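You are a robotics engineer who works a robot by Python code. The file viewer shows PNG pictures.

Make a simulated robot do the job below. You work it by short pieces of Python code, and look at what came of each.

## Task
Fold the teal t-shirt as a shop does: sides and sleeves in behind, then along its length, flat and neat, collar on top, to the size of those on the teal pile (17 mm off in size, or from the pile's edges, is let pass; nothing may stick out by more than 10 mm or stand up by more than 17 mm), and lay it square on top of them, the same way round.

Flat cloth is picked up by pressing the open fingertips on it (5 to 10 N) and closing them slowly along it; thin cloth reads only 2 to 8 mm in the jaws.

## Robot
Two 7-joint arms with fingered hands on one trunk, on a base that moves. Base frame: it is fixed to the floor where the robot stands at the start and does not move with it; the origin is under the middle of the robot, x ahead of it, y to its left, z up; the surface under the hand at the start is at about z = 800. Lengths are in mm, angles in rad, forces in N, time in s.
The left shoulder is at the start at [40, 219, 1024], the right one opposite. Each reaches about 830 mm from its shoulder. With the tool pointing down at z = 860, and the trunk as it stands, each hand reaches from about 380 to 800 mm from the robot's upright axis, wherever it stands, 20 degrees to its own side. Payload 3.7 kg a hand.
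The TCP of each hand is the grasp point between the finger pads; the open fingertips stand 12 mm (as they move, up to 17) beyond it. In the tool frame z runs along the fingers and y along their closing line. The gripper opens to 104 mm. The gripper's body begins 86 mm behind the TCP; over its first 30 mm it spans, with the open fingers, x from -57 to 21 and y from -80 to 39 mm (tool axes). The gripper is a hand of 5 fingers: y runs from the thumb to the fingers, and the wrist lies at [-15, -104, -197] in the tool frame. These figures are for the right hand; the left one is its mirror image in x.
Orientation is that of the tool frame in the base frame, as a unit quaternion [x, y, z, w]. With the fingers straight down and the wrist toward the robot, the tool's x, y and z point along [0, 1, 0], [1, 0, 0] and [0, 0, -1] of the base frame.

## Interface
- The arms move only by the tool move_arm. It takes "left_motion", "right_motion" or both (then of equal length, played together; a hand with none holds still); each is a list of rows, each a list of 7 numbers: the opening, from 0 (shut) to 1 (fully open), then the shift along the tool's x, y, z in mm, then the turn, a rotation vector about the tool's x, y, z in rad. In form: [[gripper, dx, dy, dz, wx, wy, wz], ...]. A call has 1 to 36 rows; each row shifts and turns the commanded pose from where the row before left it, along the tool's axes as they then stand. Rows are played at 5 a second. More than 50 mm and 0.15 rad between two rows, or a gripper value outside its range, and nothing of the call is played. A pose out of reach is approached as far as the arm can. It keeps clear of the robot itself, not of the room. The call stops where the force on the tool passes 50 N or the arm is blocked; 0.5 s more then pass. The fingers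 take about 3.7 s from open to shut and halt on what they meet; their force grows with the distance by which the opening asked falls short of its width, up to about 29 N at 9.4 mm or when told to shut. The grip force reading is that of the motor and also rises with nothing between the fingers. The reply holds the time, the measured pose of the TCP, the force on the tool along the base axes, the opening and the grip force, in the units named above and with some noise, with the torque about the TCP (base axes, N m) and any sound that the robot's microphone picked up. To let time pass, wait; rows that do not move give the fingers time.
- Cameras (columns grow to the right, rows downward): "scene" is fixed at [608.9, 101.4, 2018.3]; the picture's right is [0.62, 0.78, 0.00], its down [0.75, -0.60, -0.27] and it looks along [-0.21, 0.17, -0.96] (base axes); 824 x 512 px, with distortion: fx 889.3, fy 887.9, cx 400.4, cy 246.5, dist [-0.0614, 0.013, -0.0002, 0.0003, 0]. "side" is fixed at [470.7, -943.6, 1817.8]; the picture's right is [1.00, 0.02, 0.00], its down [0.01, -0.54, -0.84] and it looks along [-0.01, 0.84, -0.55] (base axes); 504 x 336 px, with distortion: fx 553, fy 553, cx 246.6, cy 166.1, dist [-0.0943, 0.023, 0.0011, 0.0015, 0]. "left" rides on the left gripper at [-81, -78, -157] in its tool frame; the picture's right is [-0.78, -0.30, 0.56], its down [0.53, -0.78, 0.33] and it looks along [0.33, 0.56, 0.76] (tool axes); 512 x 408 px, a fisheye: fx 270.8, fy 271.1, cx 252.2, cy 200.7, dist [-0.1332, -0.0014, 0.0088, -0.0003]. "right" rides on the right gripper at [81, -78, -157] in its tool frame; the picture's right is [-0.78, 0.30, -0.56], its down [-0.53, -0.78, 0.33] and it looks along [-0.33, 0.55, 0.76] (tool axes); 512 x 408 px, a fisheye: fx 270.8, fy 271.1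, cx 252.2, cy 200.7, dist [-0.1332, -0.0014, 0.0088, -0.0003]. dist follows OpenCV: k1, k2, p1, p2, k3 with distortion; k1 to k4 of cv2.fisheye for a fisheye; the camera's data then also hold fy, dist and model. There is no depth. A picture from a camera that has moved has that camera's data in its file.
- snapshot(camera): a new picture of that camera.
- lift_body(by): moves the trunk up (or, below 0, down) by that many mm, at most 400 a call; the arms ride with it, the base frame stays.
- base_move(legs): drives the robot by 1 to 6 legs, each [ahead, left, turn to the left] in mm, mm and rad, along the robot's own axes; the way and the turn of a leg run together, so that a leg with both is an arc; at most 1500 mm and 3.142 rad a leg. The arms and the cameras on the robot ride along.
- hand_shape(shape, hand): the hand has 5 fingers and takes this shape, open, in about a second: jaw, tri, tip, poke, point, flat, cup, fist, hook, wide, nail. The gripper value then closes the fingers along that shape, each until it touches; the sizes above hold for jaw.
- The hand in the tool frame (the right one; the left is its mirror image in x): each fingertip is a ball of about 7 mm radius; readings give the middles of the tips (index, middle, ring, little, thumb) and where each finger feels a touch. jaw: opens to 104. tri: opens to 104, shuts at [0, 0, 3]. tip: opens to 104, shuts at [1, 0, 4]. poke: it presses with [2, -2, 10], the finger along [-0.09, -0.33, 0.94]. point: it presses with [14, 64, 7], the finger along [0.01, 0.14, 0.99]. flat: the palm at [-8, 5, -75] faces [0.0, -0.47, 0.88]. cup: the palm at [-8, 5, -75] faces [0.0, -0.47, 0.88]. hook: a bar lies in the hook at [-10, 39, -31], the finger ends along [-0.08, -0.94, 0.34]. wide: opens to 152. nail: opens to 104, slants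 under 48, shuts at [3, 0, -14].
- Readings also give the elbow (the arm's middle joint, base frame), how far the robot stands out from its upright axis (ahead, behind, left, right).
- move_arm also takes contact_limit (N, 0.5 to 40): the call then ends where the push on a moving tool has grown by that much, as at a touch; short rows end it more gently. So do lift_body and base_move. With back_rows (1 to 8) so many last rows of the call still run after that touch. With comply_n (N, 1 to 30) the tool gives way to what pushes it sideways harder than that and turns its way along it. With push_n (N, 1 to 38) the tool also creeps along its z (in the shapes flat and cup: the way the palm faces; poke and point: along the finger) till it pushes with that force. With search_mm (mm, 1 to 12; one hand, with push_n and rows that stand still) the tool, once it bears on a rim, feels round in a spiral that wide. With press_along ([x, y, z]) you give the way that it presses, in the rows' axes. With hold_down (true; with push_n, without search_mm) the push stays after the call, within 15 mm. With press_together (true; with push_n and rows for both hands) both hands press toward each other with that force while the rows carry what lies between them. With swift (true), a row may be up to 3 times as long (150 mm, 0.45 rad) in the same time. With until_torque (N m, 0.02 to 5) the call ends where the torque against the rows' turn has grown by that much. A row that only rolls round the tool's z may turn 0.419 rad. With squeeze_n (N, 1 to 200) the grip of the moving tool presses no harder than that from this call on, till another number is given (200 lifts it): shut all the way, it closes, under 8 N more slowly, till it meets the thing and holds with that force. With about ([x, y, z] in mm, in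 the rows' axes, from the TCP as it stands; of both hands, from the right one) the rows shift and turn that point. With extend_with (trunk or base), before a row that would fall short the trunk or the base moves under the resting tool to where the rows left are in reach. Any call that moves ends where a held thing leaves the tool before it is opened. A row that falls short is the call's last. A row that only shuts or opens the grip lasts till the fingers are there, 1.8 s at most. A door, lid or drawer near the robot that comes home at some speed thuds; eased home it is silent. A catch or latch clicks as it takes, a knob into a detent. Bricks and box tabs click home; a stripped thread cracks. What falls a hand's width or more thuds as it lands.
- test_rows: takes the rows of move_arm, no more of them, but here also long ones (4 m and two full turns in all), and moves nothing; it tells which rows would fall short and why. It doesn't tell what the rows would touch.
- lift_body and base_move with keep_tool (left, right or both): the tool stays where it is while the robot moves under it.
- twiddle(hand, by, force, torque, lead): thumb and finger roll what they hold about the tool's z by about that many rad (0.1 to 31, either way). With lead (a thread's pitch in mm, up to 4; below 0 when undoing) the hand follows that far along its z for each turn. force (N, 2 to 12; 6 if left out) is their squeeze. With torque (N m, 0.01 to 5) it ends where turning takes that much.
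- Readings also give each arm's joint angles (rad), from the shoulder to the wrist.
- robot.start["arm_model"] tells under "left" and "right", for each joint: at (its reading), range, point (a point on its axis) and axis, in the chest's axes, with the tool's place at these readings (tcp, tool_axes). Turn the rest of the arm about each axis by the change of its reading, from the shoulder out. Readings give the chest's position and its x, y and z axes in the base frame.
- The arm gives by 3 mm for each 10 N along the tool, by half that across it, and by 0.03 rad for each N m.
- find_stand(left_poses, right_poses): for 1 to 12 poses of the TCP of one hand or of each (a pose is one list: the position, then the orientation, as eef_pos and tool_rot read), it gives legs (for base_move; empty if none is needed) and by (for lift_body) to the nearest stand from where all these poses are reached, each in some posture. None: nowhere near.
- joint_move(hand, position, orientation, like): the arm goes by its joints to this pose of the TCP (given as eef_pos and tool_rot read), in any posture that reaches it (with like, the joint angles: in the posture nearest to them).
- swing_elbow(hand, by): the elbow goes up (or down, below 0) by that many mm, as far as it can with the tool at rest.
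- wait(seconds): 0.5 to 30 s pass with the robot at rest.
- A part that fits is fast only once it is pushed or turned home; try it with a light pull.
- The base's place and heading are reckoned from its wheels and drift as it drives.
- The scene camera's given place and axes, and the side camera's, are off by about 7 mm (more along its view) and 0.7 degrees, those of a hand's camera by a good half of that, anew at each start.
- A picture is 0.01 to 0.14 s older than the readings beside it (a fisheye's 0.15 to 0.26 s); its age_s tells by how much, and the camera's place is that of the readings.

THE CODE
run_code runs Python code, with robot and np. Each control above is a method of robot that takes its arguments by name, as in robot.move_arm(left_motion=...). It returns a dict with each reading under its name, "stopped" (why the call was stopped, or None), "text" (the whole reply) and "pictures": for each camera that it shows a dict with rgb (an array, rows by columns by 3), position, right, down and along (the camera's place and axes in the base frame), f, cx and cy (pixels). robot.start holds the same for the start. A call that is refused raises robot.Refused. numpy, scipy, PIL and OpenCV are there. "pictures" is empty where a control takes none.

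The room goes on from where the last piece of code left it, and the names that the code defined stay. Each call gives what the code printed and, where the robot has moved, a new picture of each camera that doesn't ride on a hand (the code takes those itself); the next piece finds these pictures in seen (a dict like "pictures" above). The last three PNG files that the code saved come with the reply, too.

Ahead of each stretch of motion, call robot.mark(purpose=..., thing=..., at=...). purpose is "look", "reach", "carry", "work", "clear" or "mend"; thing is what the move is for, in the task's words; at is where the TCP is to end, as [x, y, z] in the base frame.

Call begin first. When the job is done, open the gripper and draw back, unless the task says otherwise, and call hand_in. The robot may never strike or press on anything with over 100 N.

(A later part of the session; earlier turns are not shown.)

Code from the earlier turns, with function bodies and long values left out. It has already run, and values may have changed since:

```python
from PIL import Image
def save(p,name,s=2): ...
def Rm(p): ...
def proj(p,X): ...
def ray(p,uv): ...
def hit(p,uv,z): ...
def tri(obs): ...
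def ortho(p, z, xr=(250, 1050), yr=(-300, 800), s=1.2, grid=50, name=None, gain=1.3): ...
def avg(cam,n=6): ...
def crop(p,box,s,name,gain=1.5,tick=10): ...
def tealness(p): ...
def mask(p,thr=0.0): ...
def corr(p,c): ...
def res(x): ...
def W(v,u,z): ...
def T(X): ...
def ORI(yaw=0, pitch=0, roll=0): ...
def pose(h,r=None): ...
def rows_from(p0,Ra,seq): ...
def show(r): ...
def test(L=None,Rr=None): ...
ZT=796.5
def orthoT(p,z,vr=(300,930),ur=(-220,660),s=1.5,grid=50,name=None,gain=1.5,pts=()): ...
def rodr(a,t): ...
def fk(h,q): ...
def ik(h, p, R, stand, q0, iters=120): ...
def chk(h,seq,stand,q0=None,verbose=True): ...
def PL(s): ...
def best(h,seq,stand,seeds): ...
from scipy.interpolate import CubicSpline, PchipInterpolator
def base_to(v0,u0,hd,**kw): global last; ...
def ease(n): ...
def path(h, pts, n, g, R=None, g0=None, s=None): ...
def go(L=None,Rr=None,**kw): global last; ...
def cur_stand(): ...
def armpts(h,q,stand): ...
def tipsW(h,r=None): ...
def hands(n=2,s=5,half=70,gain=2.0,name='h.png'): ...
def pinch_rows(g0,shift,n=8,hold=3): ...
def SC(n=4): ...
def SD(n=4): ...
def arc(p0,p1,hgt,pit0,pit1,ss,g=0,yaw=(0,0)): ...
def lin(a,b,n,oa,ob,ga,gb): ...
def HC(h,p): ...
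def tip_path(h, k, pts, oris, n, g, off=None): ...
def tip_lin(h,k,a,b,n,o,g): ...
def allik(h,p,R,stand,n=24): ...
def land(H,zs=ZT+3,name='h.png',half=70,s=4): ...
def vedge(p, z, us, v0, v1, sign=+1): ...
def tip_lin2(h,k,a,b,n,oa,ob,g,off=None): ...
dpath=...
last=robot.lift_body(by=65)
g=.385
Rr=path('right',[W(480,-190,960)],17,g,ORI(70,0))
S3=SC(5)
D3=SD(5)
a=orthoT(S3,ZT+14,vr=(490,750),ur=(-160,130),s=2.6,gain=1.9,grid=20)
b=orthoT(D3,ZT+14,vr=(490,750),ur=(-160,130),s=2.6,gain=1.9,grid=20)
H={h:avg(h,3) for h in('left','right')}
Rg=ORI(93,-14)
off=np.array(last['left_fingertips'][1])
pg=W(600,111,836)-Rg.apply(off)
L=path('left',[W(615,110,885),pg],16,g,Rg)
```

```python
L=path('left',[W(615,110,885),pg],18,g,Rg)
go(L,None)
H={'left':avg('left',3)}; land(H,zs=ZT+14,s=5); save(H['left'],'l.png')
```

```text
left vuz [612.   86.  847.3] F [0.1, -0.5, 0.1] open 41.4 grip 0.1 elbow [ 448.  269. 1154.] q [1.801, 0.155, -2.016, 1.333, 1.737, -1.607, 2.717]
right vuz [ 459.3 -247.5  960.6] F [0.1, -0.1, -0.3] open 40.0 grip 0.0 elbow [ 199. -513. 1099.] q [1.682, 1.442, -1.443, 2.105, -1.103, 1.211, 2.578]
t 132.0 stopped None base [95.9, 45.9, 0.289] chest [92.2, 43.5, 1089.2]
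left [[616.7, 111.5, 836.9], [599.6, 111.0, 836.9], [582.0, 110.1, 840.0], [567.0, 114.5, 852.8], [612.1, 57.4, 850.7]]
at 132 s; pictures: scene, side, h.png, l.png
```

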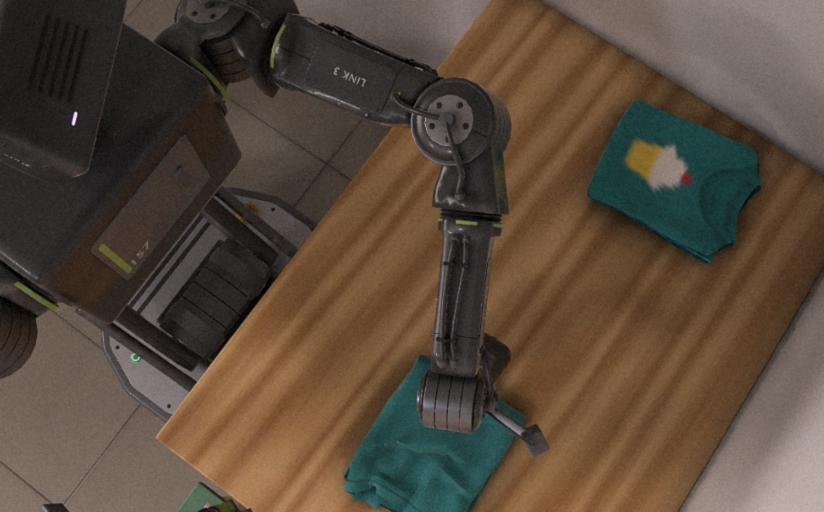

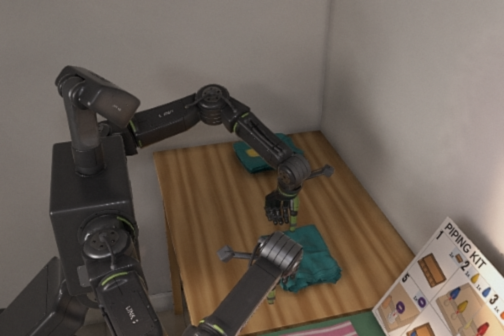

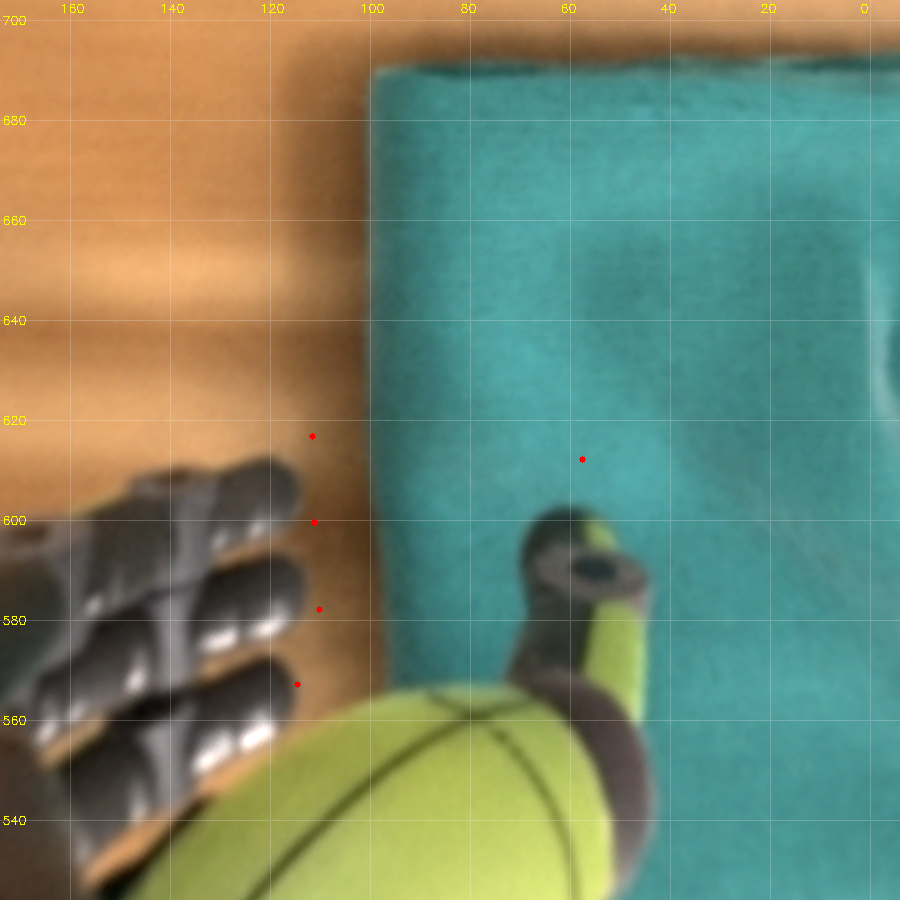

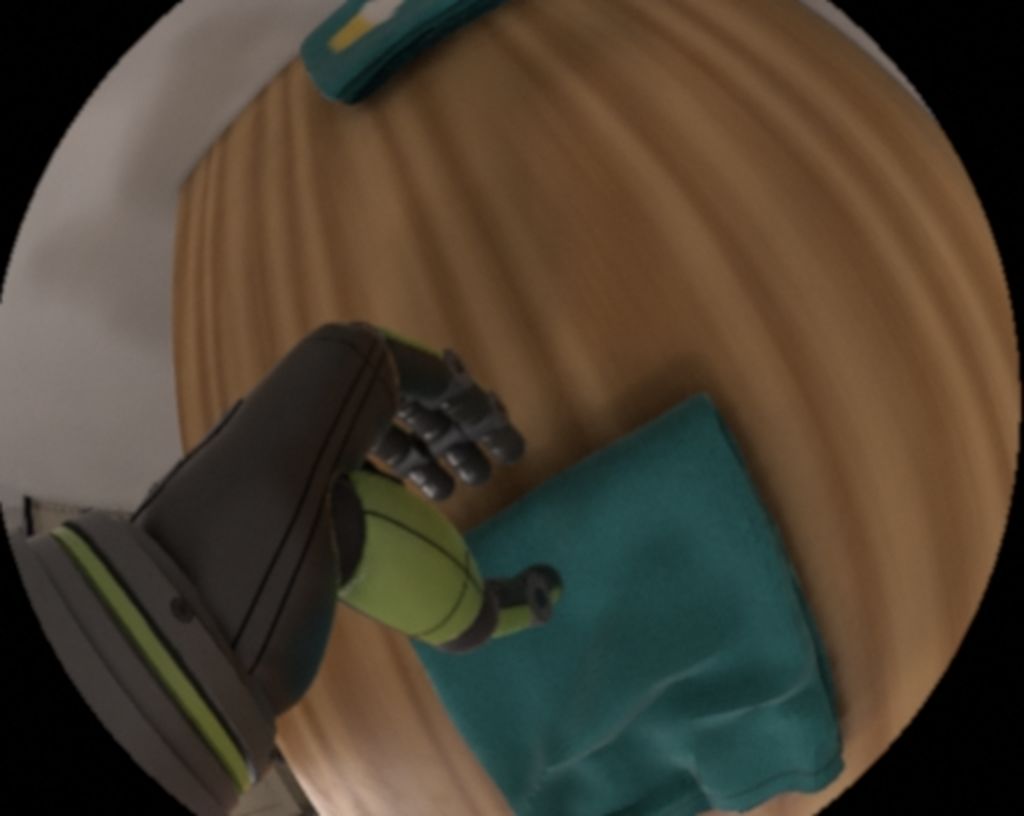

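```python
dn=Rg.inv().apply([0,0,-1.]).tolist()
go(path('left',[W(610,86,821)],5,g,Rg),None)
last=robot.move_arm(left_motion=[[g,0,0,0,0,0,0]]*8,push_n=4,press_along=dn); show(last); print(np.round(T(tipsW('left')),1).tolist(), last['left_ft_torque'])
print([l for l in last['text'].split('\n') if 'touch' in l or 'feel' in l])
H={'left':avg('left',2)}; crop(H['left'],(170,170,350,350),5,'l.png',2.4)
```

```text
left vuz [610.9  86.2 820.2] F [0.6, -0.3, 0.1] open 41.4 grip 0.0 elbow [ 450.  266. 1143.] q [1.766, 0.147, -2.054, 1.34, 1.712, -1.55, 2.744]
right vuz [ 459.2 -247.6  960.5] F [0.1, -0.3, -0.3] open 40.0 grip 0.0 elbow [ 199. -513. 1100.] q [1.681, 1.442, -1.443, 2.107, -1.103, 1.21, 2.576]
t 133.3 stopped None base [95.9, 45.9, 0.289] chest [92.1, 43.5, 1089.8]
left vuz [610.7  86.9 815.3] F [0.0, 0.7, 5.3] open 40.3 grip 0.1 elbow [ 451.  266. 1139.] q [1.756, 0.143, -2.059, 1.337, 1.702, -1.545, 2.747]
right vuz [ 459.  -247.5  960.6] F [0.1, -0.2, -0.3] open 40.0 grip 0.1 elbow [ 199. -513. 1100.] q [1.681, 1.442, -1.443, 2.105, -1.103, 1.21, 2.576]
t 135.2 stopped None base [95.9, 45.9, 0.289] chest [91.5, 43.4, 1089.8]
[[615.6, 111.9, 805.3], [598.4, 112.0, 804.8], [580.8, 111.1, 807.7], [565.7, 115.4, 820.3], [610.8, 58.3, 818.6]] [0.18, 0.06, 0.04]
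['left_touch: [[-8.8, 27.7, 12.1], -, -, -, -]']
at 135 s; pictures: scene, side, l.png
```

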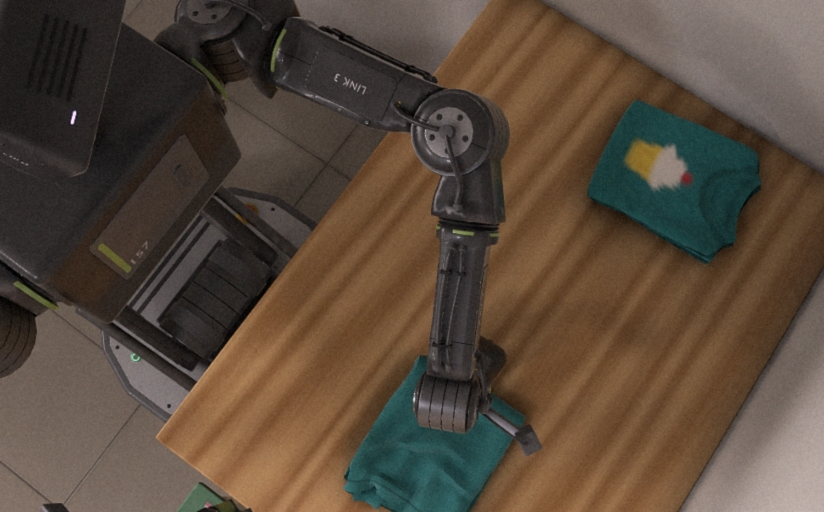

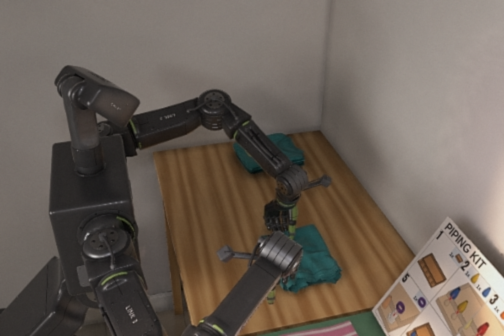

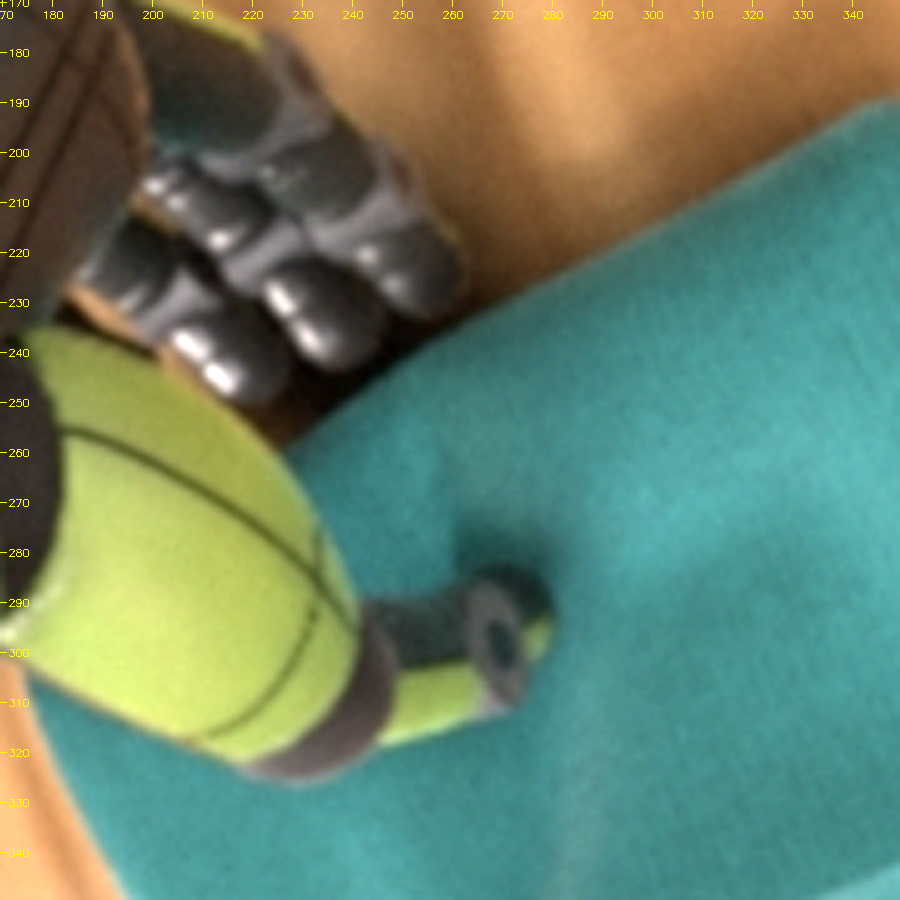

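```python
robot.mark(purpose='reach',thing='folded edge of the teal t-shirt',at=list(map(float,W(610,74,815))))
L=[]; n=11
for i in range(1,n+1):
    o=40*(1-i/n); oe=max(o,10); d=oe+15
    pit=-max(14,np.degrees(np.arcsin(10.5/d))); R=ORI(93,pit)
    fo=np.array([11,oe/2+7.3,4.2]); to=np.array([0,-(oe/2+7.7),3.0])
    tW=T(R.apply(to)); fW=T(R.apply(fo))
    p=np.array([610.7-tW[0],59-tW[1],805.4-fW[2]])
    L.append((W(*p),R,o/104))
L+=[L[-1]]*3
print([np.round(T(a[0]),1).tolist() for a in L[:11]])
go(L,None,squeeze_n=14); print(np.round(T(tipsW('left')),1).tolist(),last['left_fingertips'])
print([l for l in last['text'].split('\n') if 'touch' in l or 'feel' in l])
H={h:avg(h,1) for h in('left','right')}; crop(H['left'],(170,170,350,350),5,'l.png',2.4); crop(H['right'],(220,60,340,200),6,'r.png',1.8)
```

```text
[[609.3, 84.8, 815.6], [609.4, 83.0, 815.2], [609.5, 81.3, 814.8], [609.6, 79.5, 814.7], [609.7, 77.7, 814.6], [609.8, 75.9, 814.6], [609.9, 74.0, 814.5], [610.0, 72.2, 814.4], [610.0, 71.8, 814.4], [610.0, 71.8, 814.4], [610.0, 71.8, 814.4]]
left vuz [610.1  71.8 813.3] F [-0.3, -0.1, 1.6] open 7.9 grip 14.6 elbow [ 448.  298. 1131.] q [1.726, 0.25, -1.984, 1.401, 1.71, -1.421, 2.724]
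right vuz [ 459.2 -247.4  960.6] F [0.0, -0.2, -0.2] open 40.0 grip 0.0 elbow [ 199. -513. 1100.] q [1.681, 1.442, -1.443, 2.105, -1.103, 1.21, 2.576]
t 138.5 stopped None base [95.9, 45.9, 0.289] chest [91.8, 43.7, 1089.7]
[[615.6, 79.8, 806.1], [599.1, 77.8, 806.2], [581.1, 76.3, 811.3], [567.2, 81.1, 820.7], [611.6, 67.5, 815.6]] [[-6.0, 10.0, 3.2], [10.6, 9.0, 3.7], [28.7, 6.4, -0.6], [42.4, 7.4, -11.4], [-1.3, -4.9, -0.2]]
[]
at 139 s; pictures: scene, side, l.png, r.png
```

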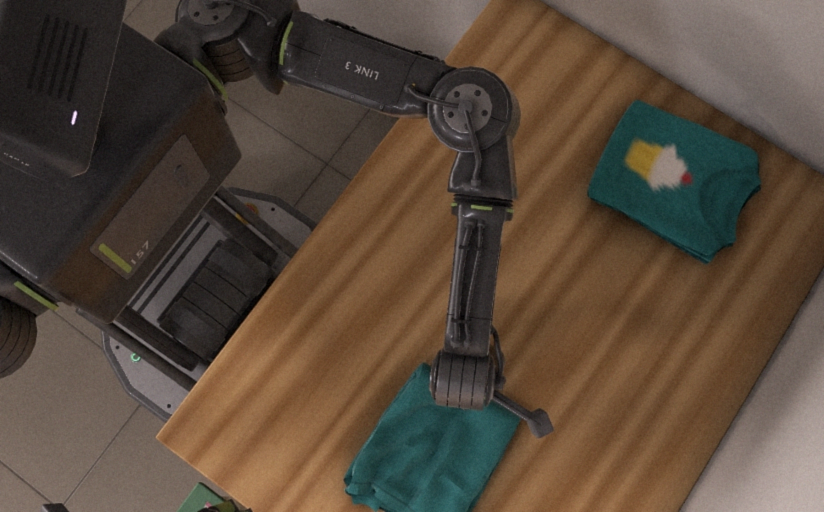

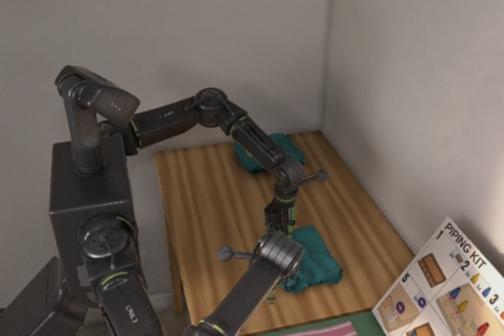

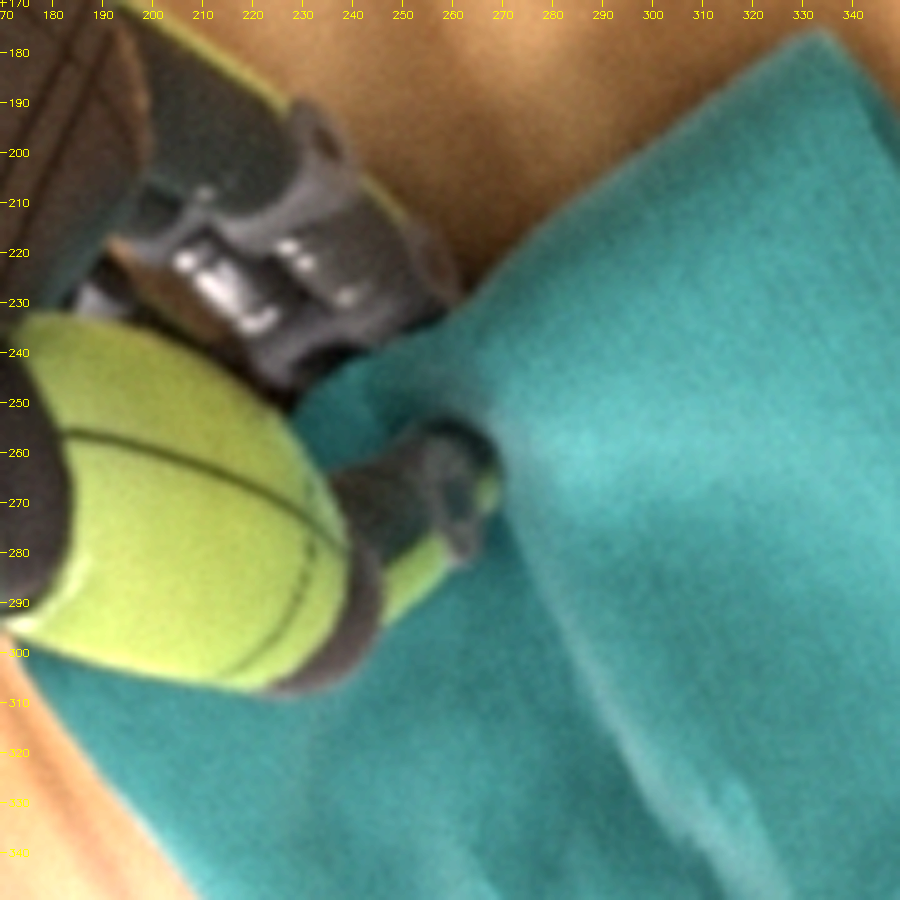

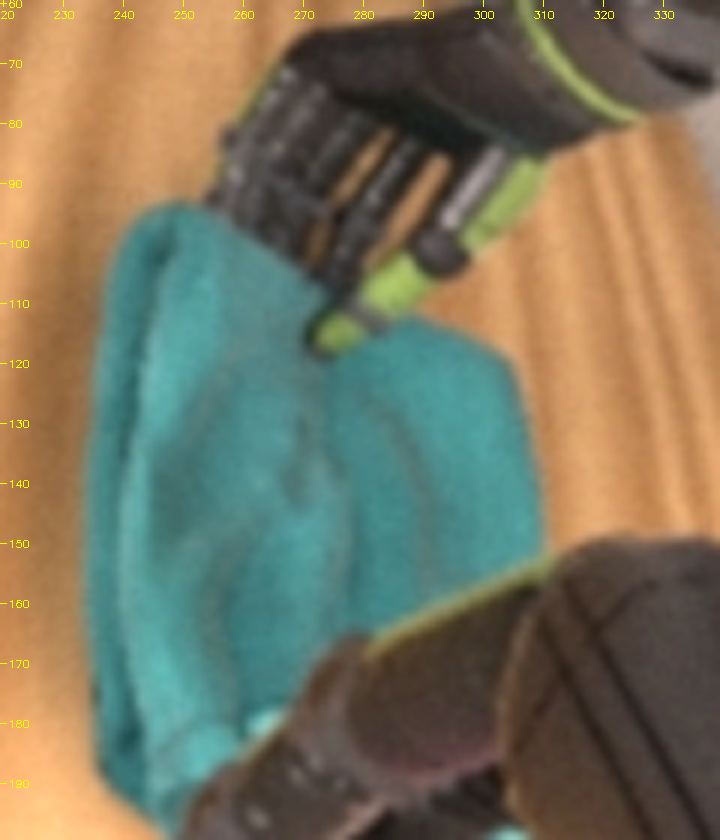

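```python
robot.mark(purpose='carry',thing='folded teal t-shirt',at=list(map(float,W(610,45,1045))))
L=path('left',[W(610,58,870),W(610,35,960),W(610,45,1045)],18,0,ORI(90,-10))
test(L,None)
go(L,None)
H={h:avg(h,1) for h in('left','right')}; save(H['left'],'l.png'); save(H['right'],'r.png')
```

```text
every row is in reach
left fingertips at the last pose, as now bent (base frame): [[576.0, 225.0, 1039.0], [559.0, 220.0, 1040.0], [544.0, 213.0, 1043.0], [528.0, 211.0, 1055.0], [575.0, 210.0, 1045.0]]
left vuz [ 609.2   44.4 1044.8] F [0.1, 0.2, -0.5] open 7.3 grip 13.5 elbow [ 412.  210. 1250.] q [2.124, -0.026, -1.937, 1.047, 1.948, -1.936, 2.48]
right vuz [ 459.2 -247.6  960.5] F [0.1, -0.2, -0.4] open 40.0 grip 0.0 elbow [ 199. -513. 1099.] q [1.682, 1.44, -1.443, 2.105, -1.103, 1.211, 2.58]
t 142.5 stopped None base [95.9, 45.9, 0.289] chest [92.1, 43.0, 1089.1]
at 143 s; pictures: scene, side, l.png, r.png
```

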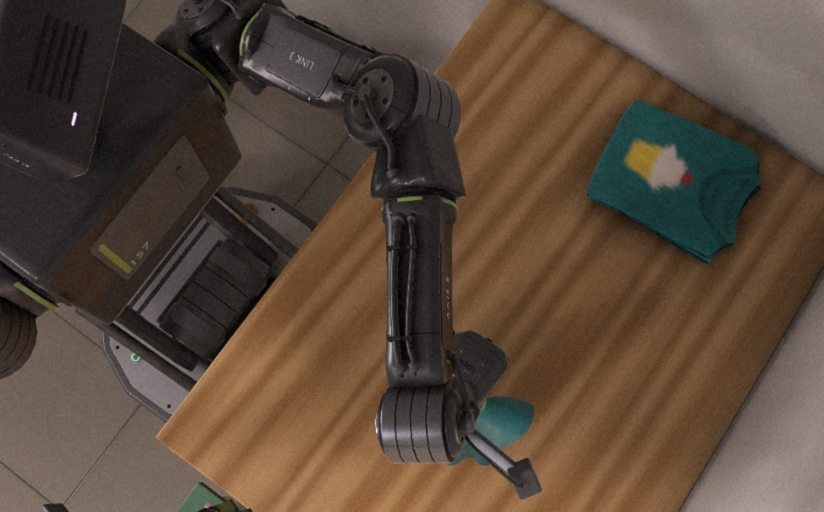

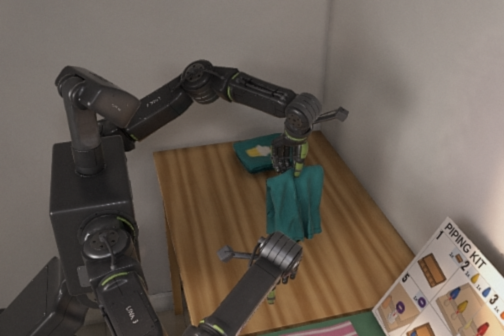

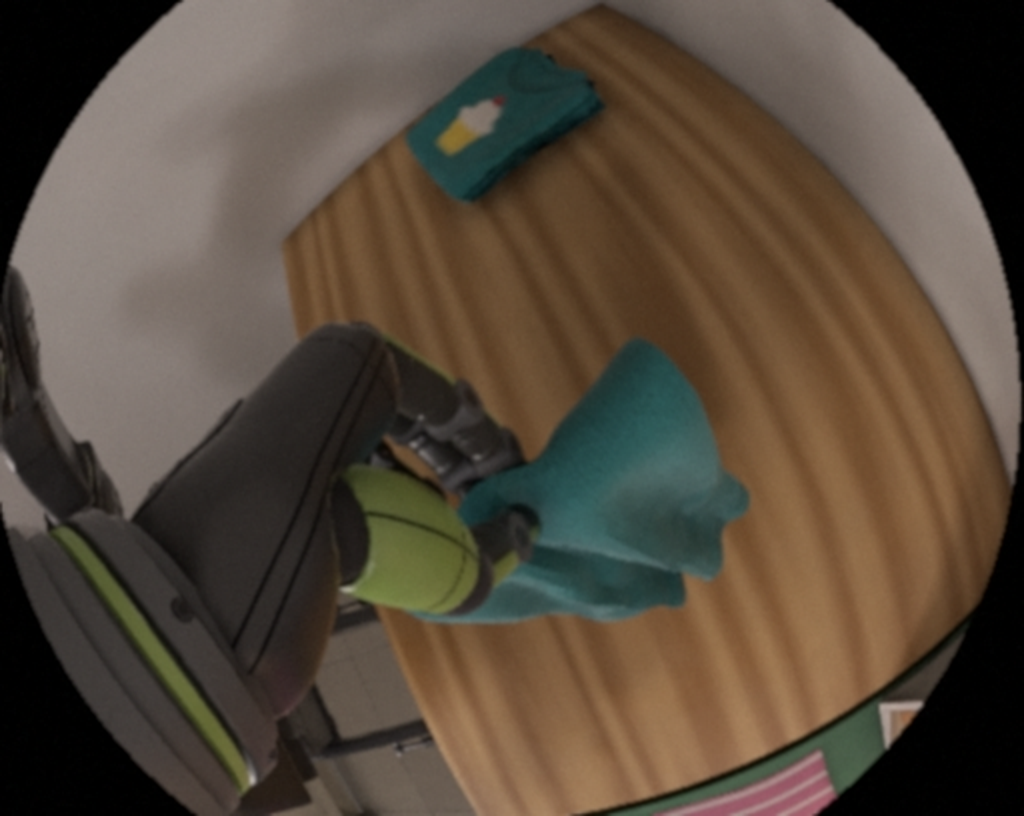

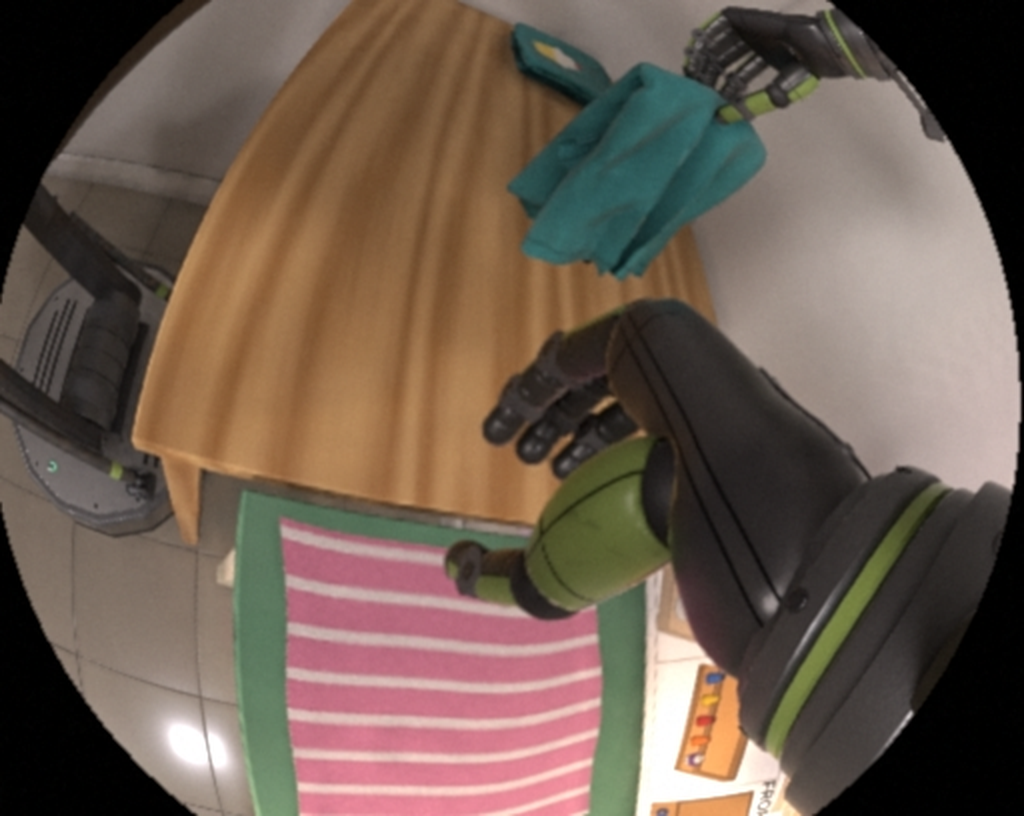

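```python
H={h:avg(h,3) for h in('left','right')}; D4=SD(4)
crop(H['right'],(245,10,400,150),7,'r.png',1.9); crop(D4,(250,140,345,250),9,'s.png',2.2); crop(H['left'],(190,155,390,325),5,'l.png',2.2)
```

```text
at 144 s; pictures: r.png, s.png, l.png
```

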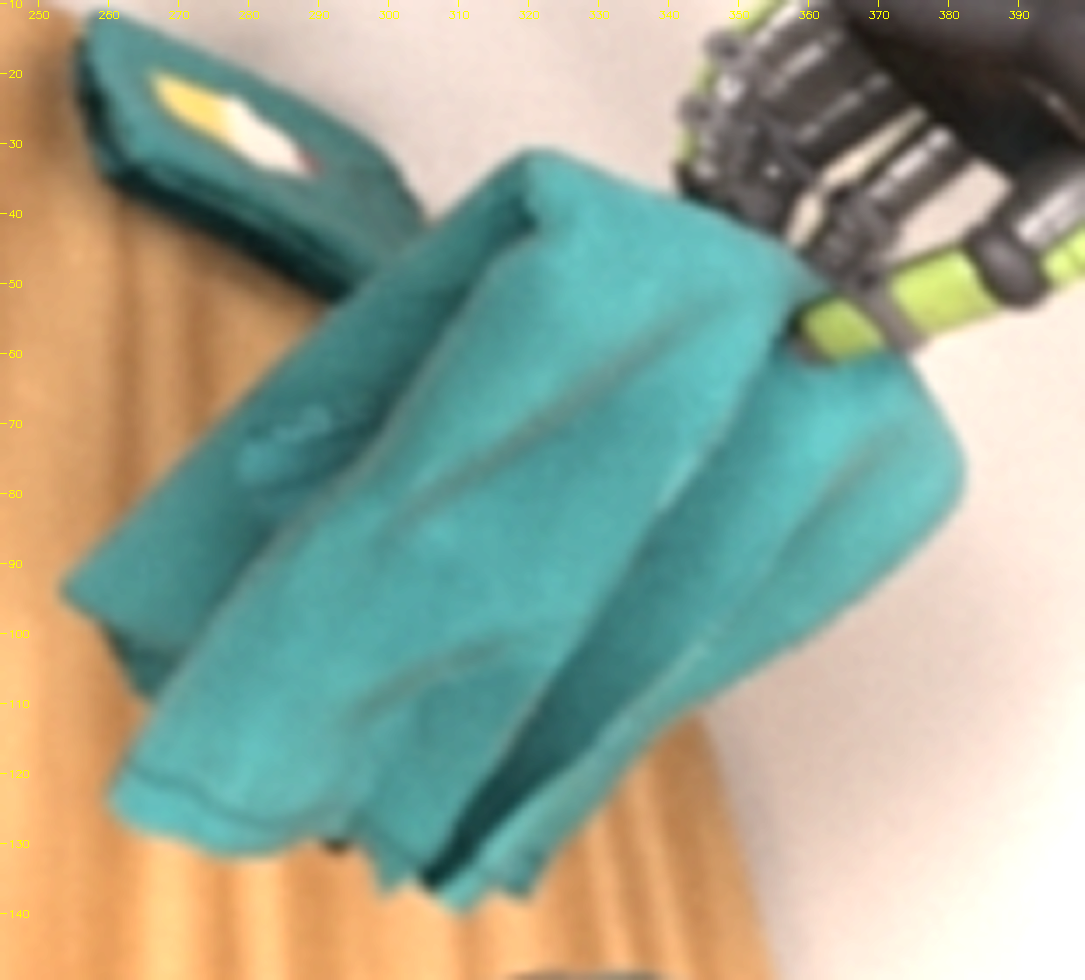

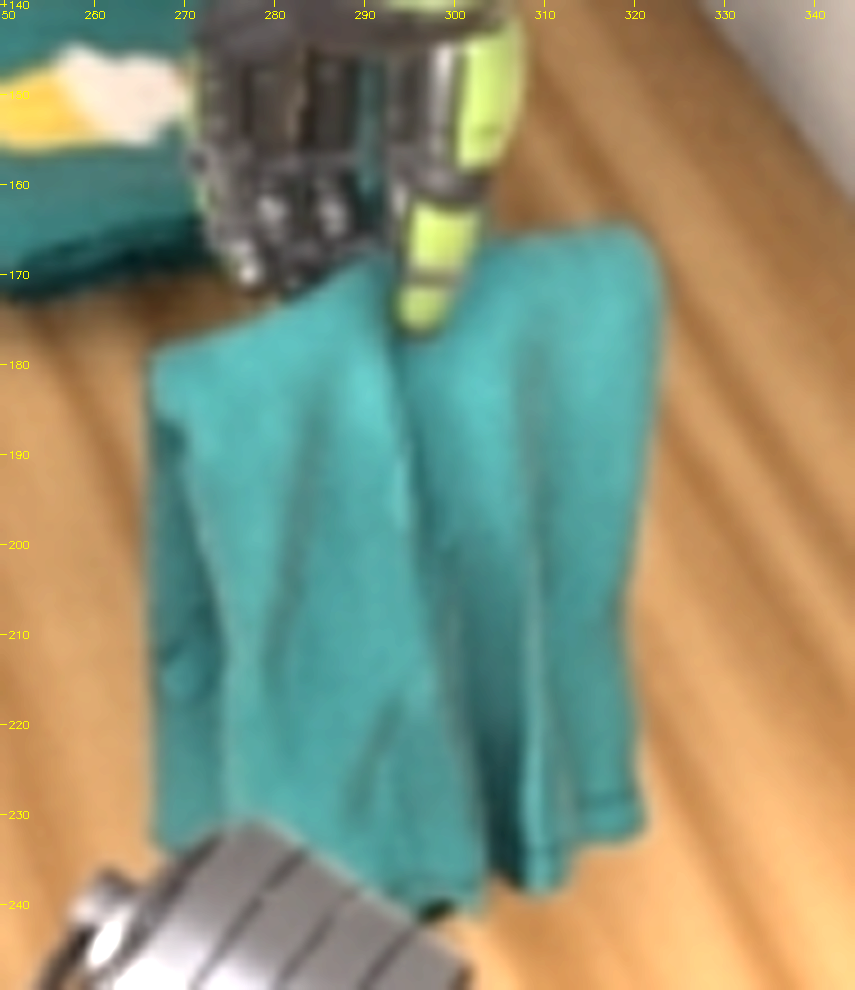

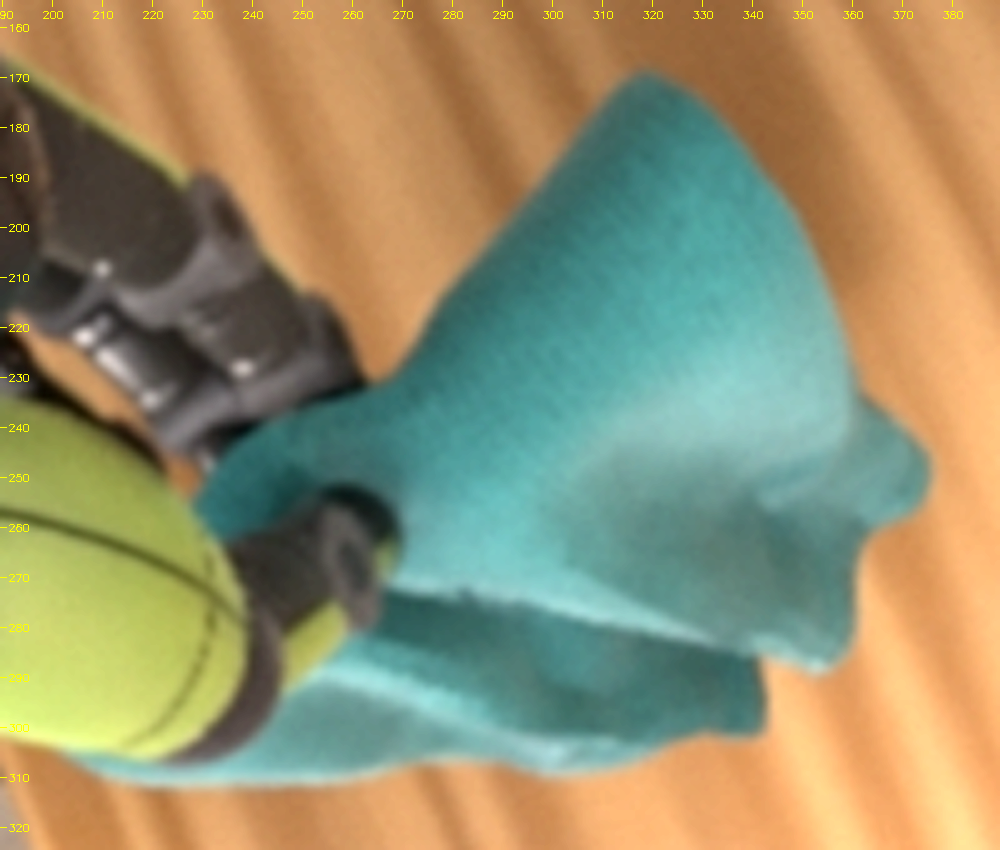

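```python
def opath(h,pts,oris,n,g,s=None,o0=None):
    P=np.array([T(pose(h)[0])]+list(pts),float); O=np.array([o0]+list(oris),float)
    d=np.r_[0,np.cumsum(np.linalg.norm(np.diff(P,axis=0),axis=1))]; d/=d[-1]
    f=PchipInterpolator(d,P); fo=PchipInterpolator(d,O); s=ease(n) if s is None else s
    return [(W(*f(t)),ORI(*fo(t)),g) for t in s]
L=opath('left',[(700,230,1068),(800,400,1070),(828,519,1058)],[(55,8),(22,32),(8,45)],30,0,o0=(90,-10))
test(L,None)
robot.mark(purpose='carry',thing='folded teal t-shirt',at=list(map(float,W(828,519,1058))))
go(L,None)
H={h:avg(h,1) for h in('left','right')}; save(H['left'],'l.png'); D4=SD(3); crop(D4,(220,40,350,190),7,'s.png',2.0); crop(H['right'],(240,0,400,120),6,'r.png',1.8)
```

```text
every row is in reach
left fingertips at the last pose, as now bent (base frame): [[659.0, 731.0, 1061.0], [651.0, 745.0, 1061.0], [639.0, 759.0, 1060.0], [627.0, 770.0, 1070.0], [646.0, 730.0, 1054.0]]
left vuz [ 827.8  520.5 1056.5] F [0.3, -0.4, -0.7] open 4.8 grip 13.7 elbow [ 320.  493. 1143.] q [1.902, 0.99, -2.051, 1.066, 0.565, -0.169, 1.281]
right vuz [ 459.2 -246.1  960.9] F [0.4, -0.1, -0.1] open 40.0 grip 0.1 elbow [ 199. -514. 1099.] q [1.682, 1.443, -1.443, 2.103, -1.101, 1.211, 2.574]
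t 150.7 stopped None base [95.9, 45.9, 0.289] chest [91.4, 45.6, 1089.1]
at 151 s; pictures: scene, side, l.png, s.png, r.png
```

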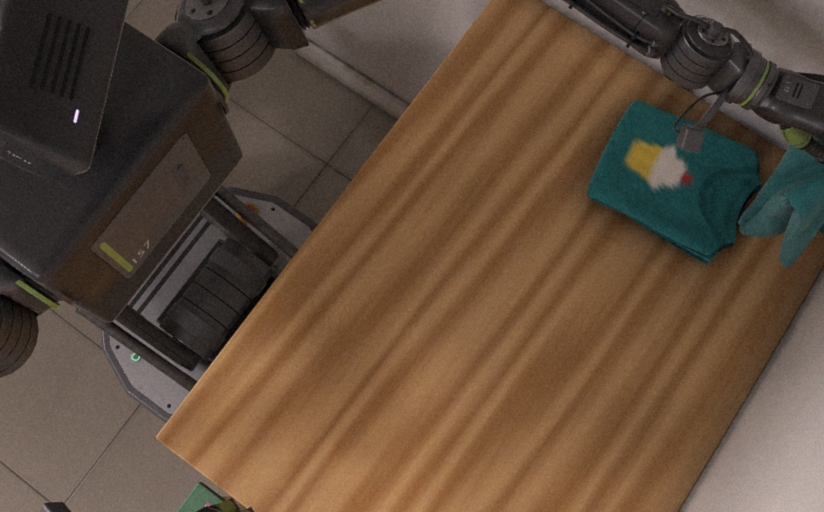

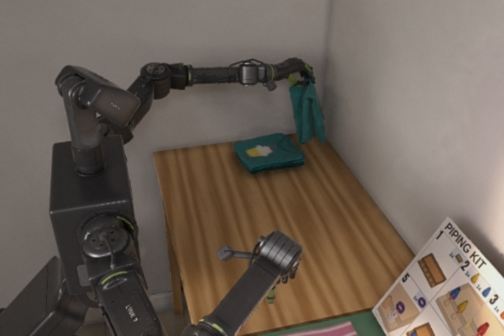

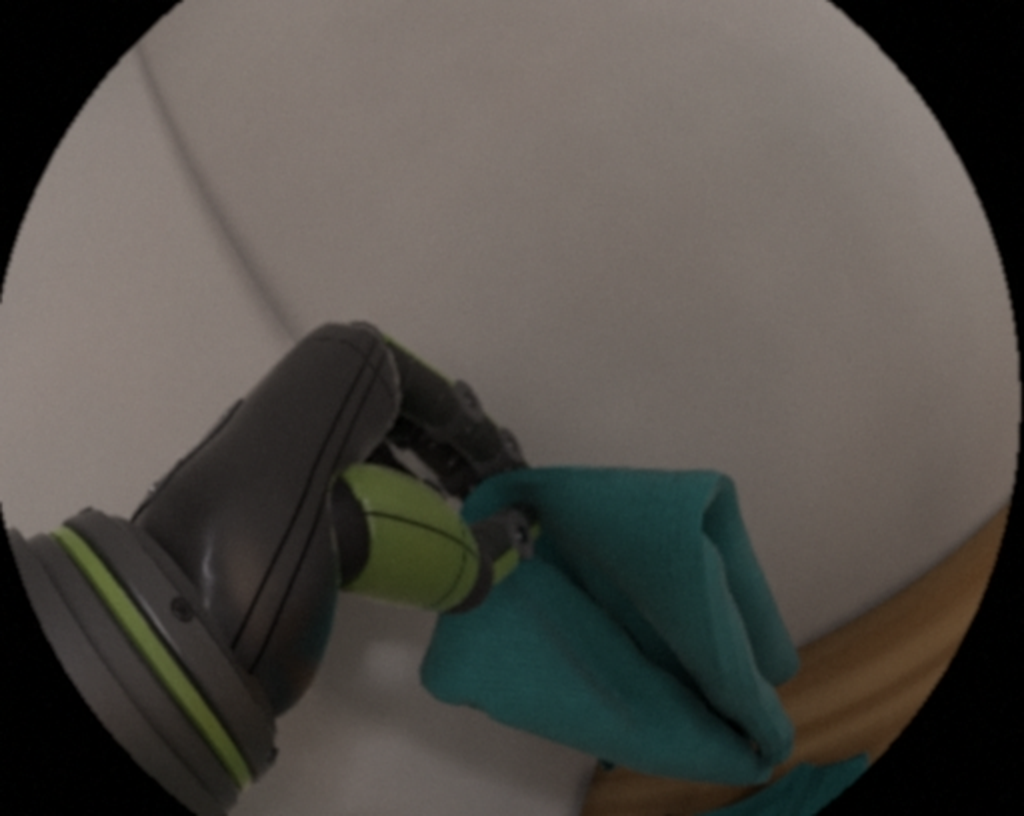

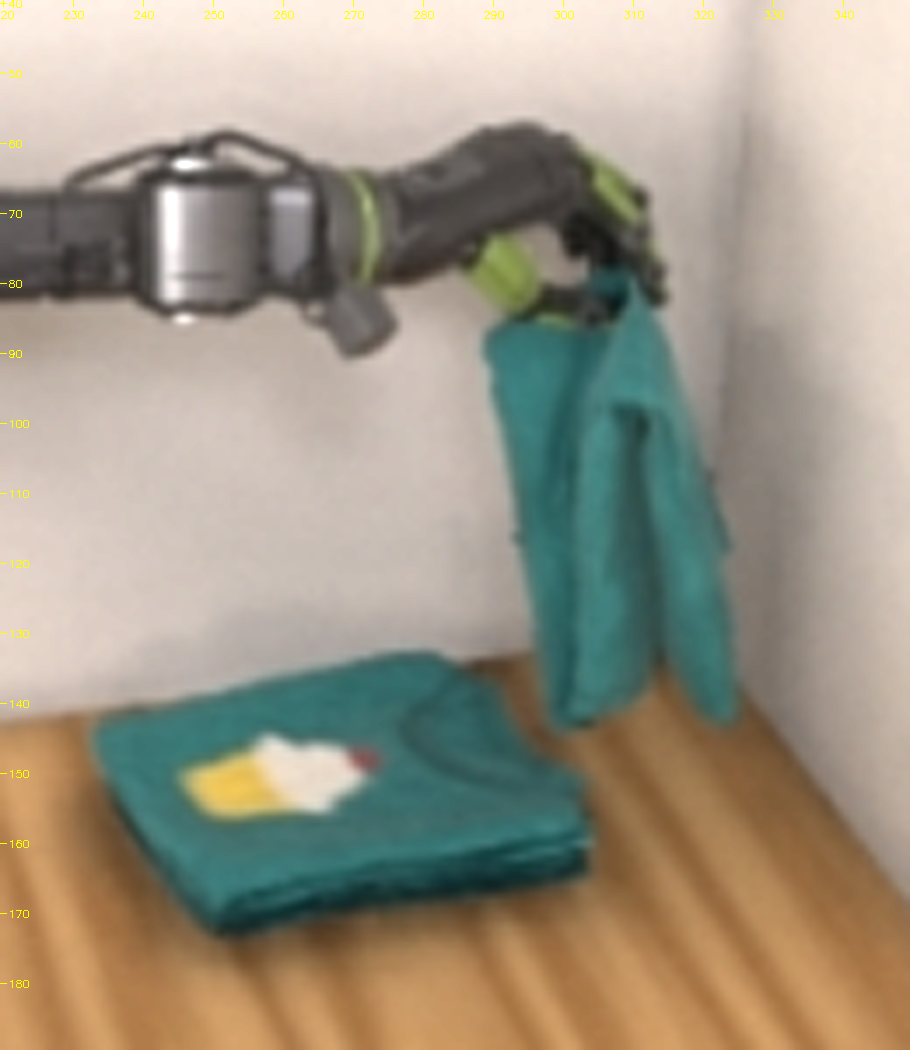

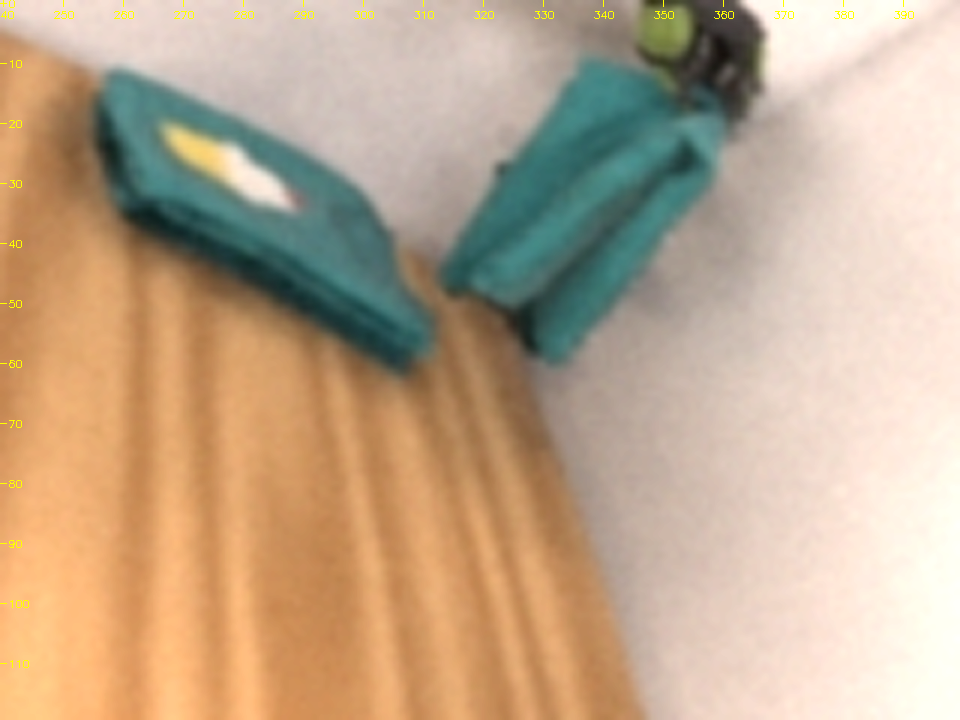

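```python
L=opath('left',[(760,440,1062),(660,330,1050)],[(8,15),(8,-25)],20,0,o0=(8,45))
test(L,None)
robot.mark(purpose='mend',thing='folded teal t-shirt, hanging pleated',at=list(map(float,W(660,330,1050))))
go(L,None)
H={h:avg(h,1) for h in('left','right')}; save(H['left'],'l.png'); D4=SD(3); crop(D4,(220,70,350,220),7,'s.png',2.0); crop(H['right'],(220,0,400,140),6,'r.png',1.8)
```

```text
every row is in reach
left fingertips at the last pose, as now bent (base frame): [[551.0, 500.0, 1042.0], [541.0, 514.0, 1045.0], [531.0, 528.0, 1049.0], [532.0, 545.0, 1059.0], [538.0, 498.0, 1051.0]]
left vuz [ 660.   329.5 1050.9] F [0.3, -0.2, -0.3] open 4.6 grip 14.4 elbow [ 364.  410. 1233.] q [2.18, 0.628, -2.126, 1.031, 1.979, -1.496, 0.433]
right vuz [ 459.3 -246.7  960.6] F [0.3, -0.2, -0.6] open 40.0 grip 0.1 elbow [ 199. -514. 1098.] q [1.682, 1.443, -1.442, 2.103, -1.1, 1.213, 2.576]
t 155.9 stopped None base [95.9, 45.9, 0.289] chest [91.7, 44.7, 1088.3]
at 157 s; pictures: scene, side, l.png, s.png, r.png
```

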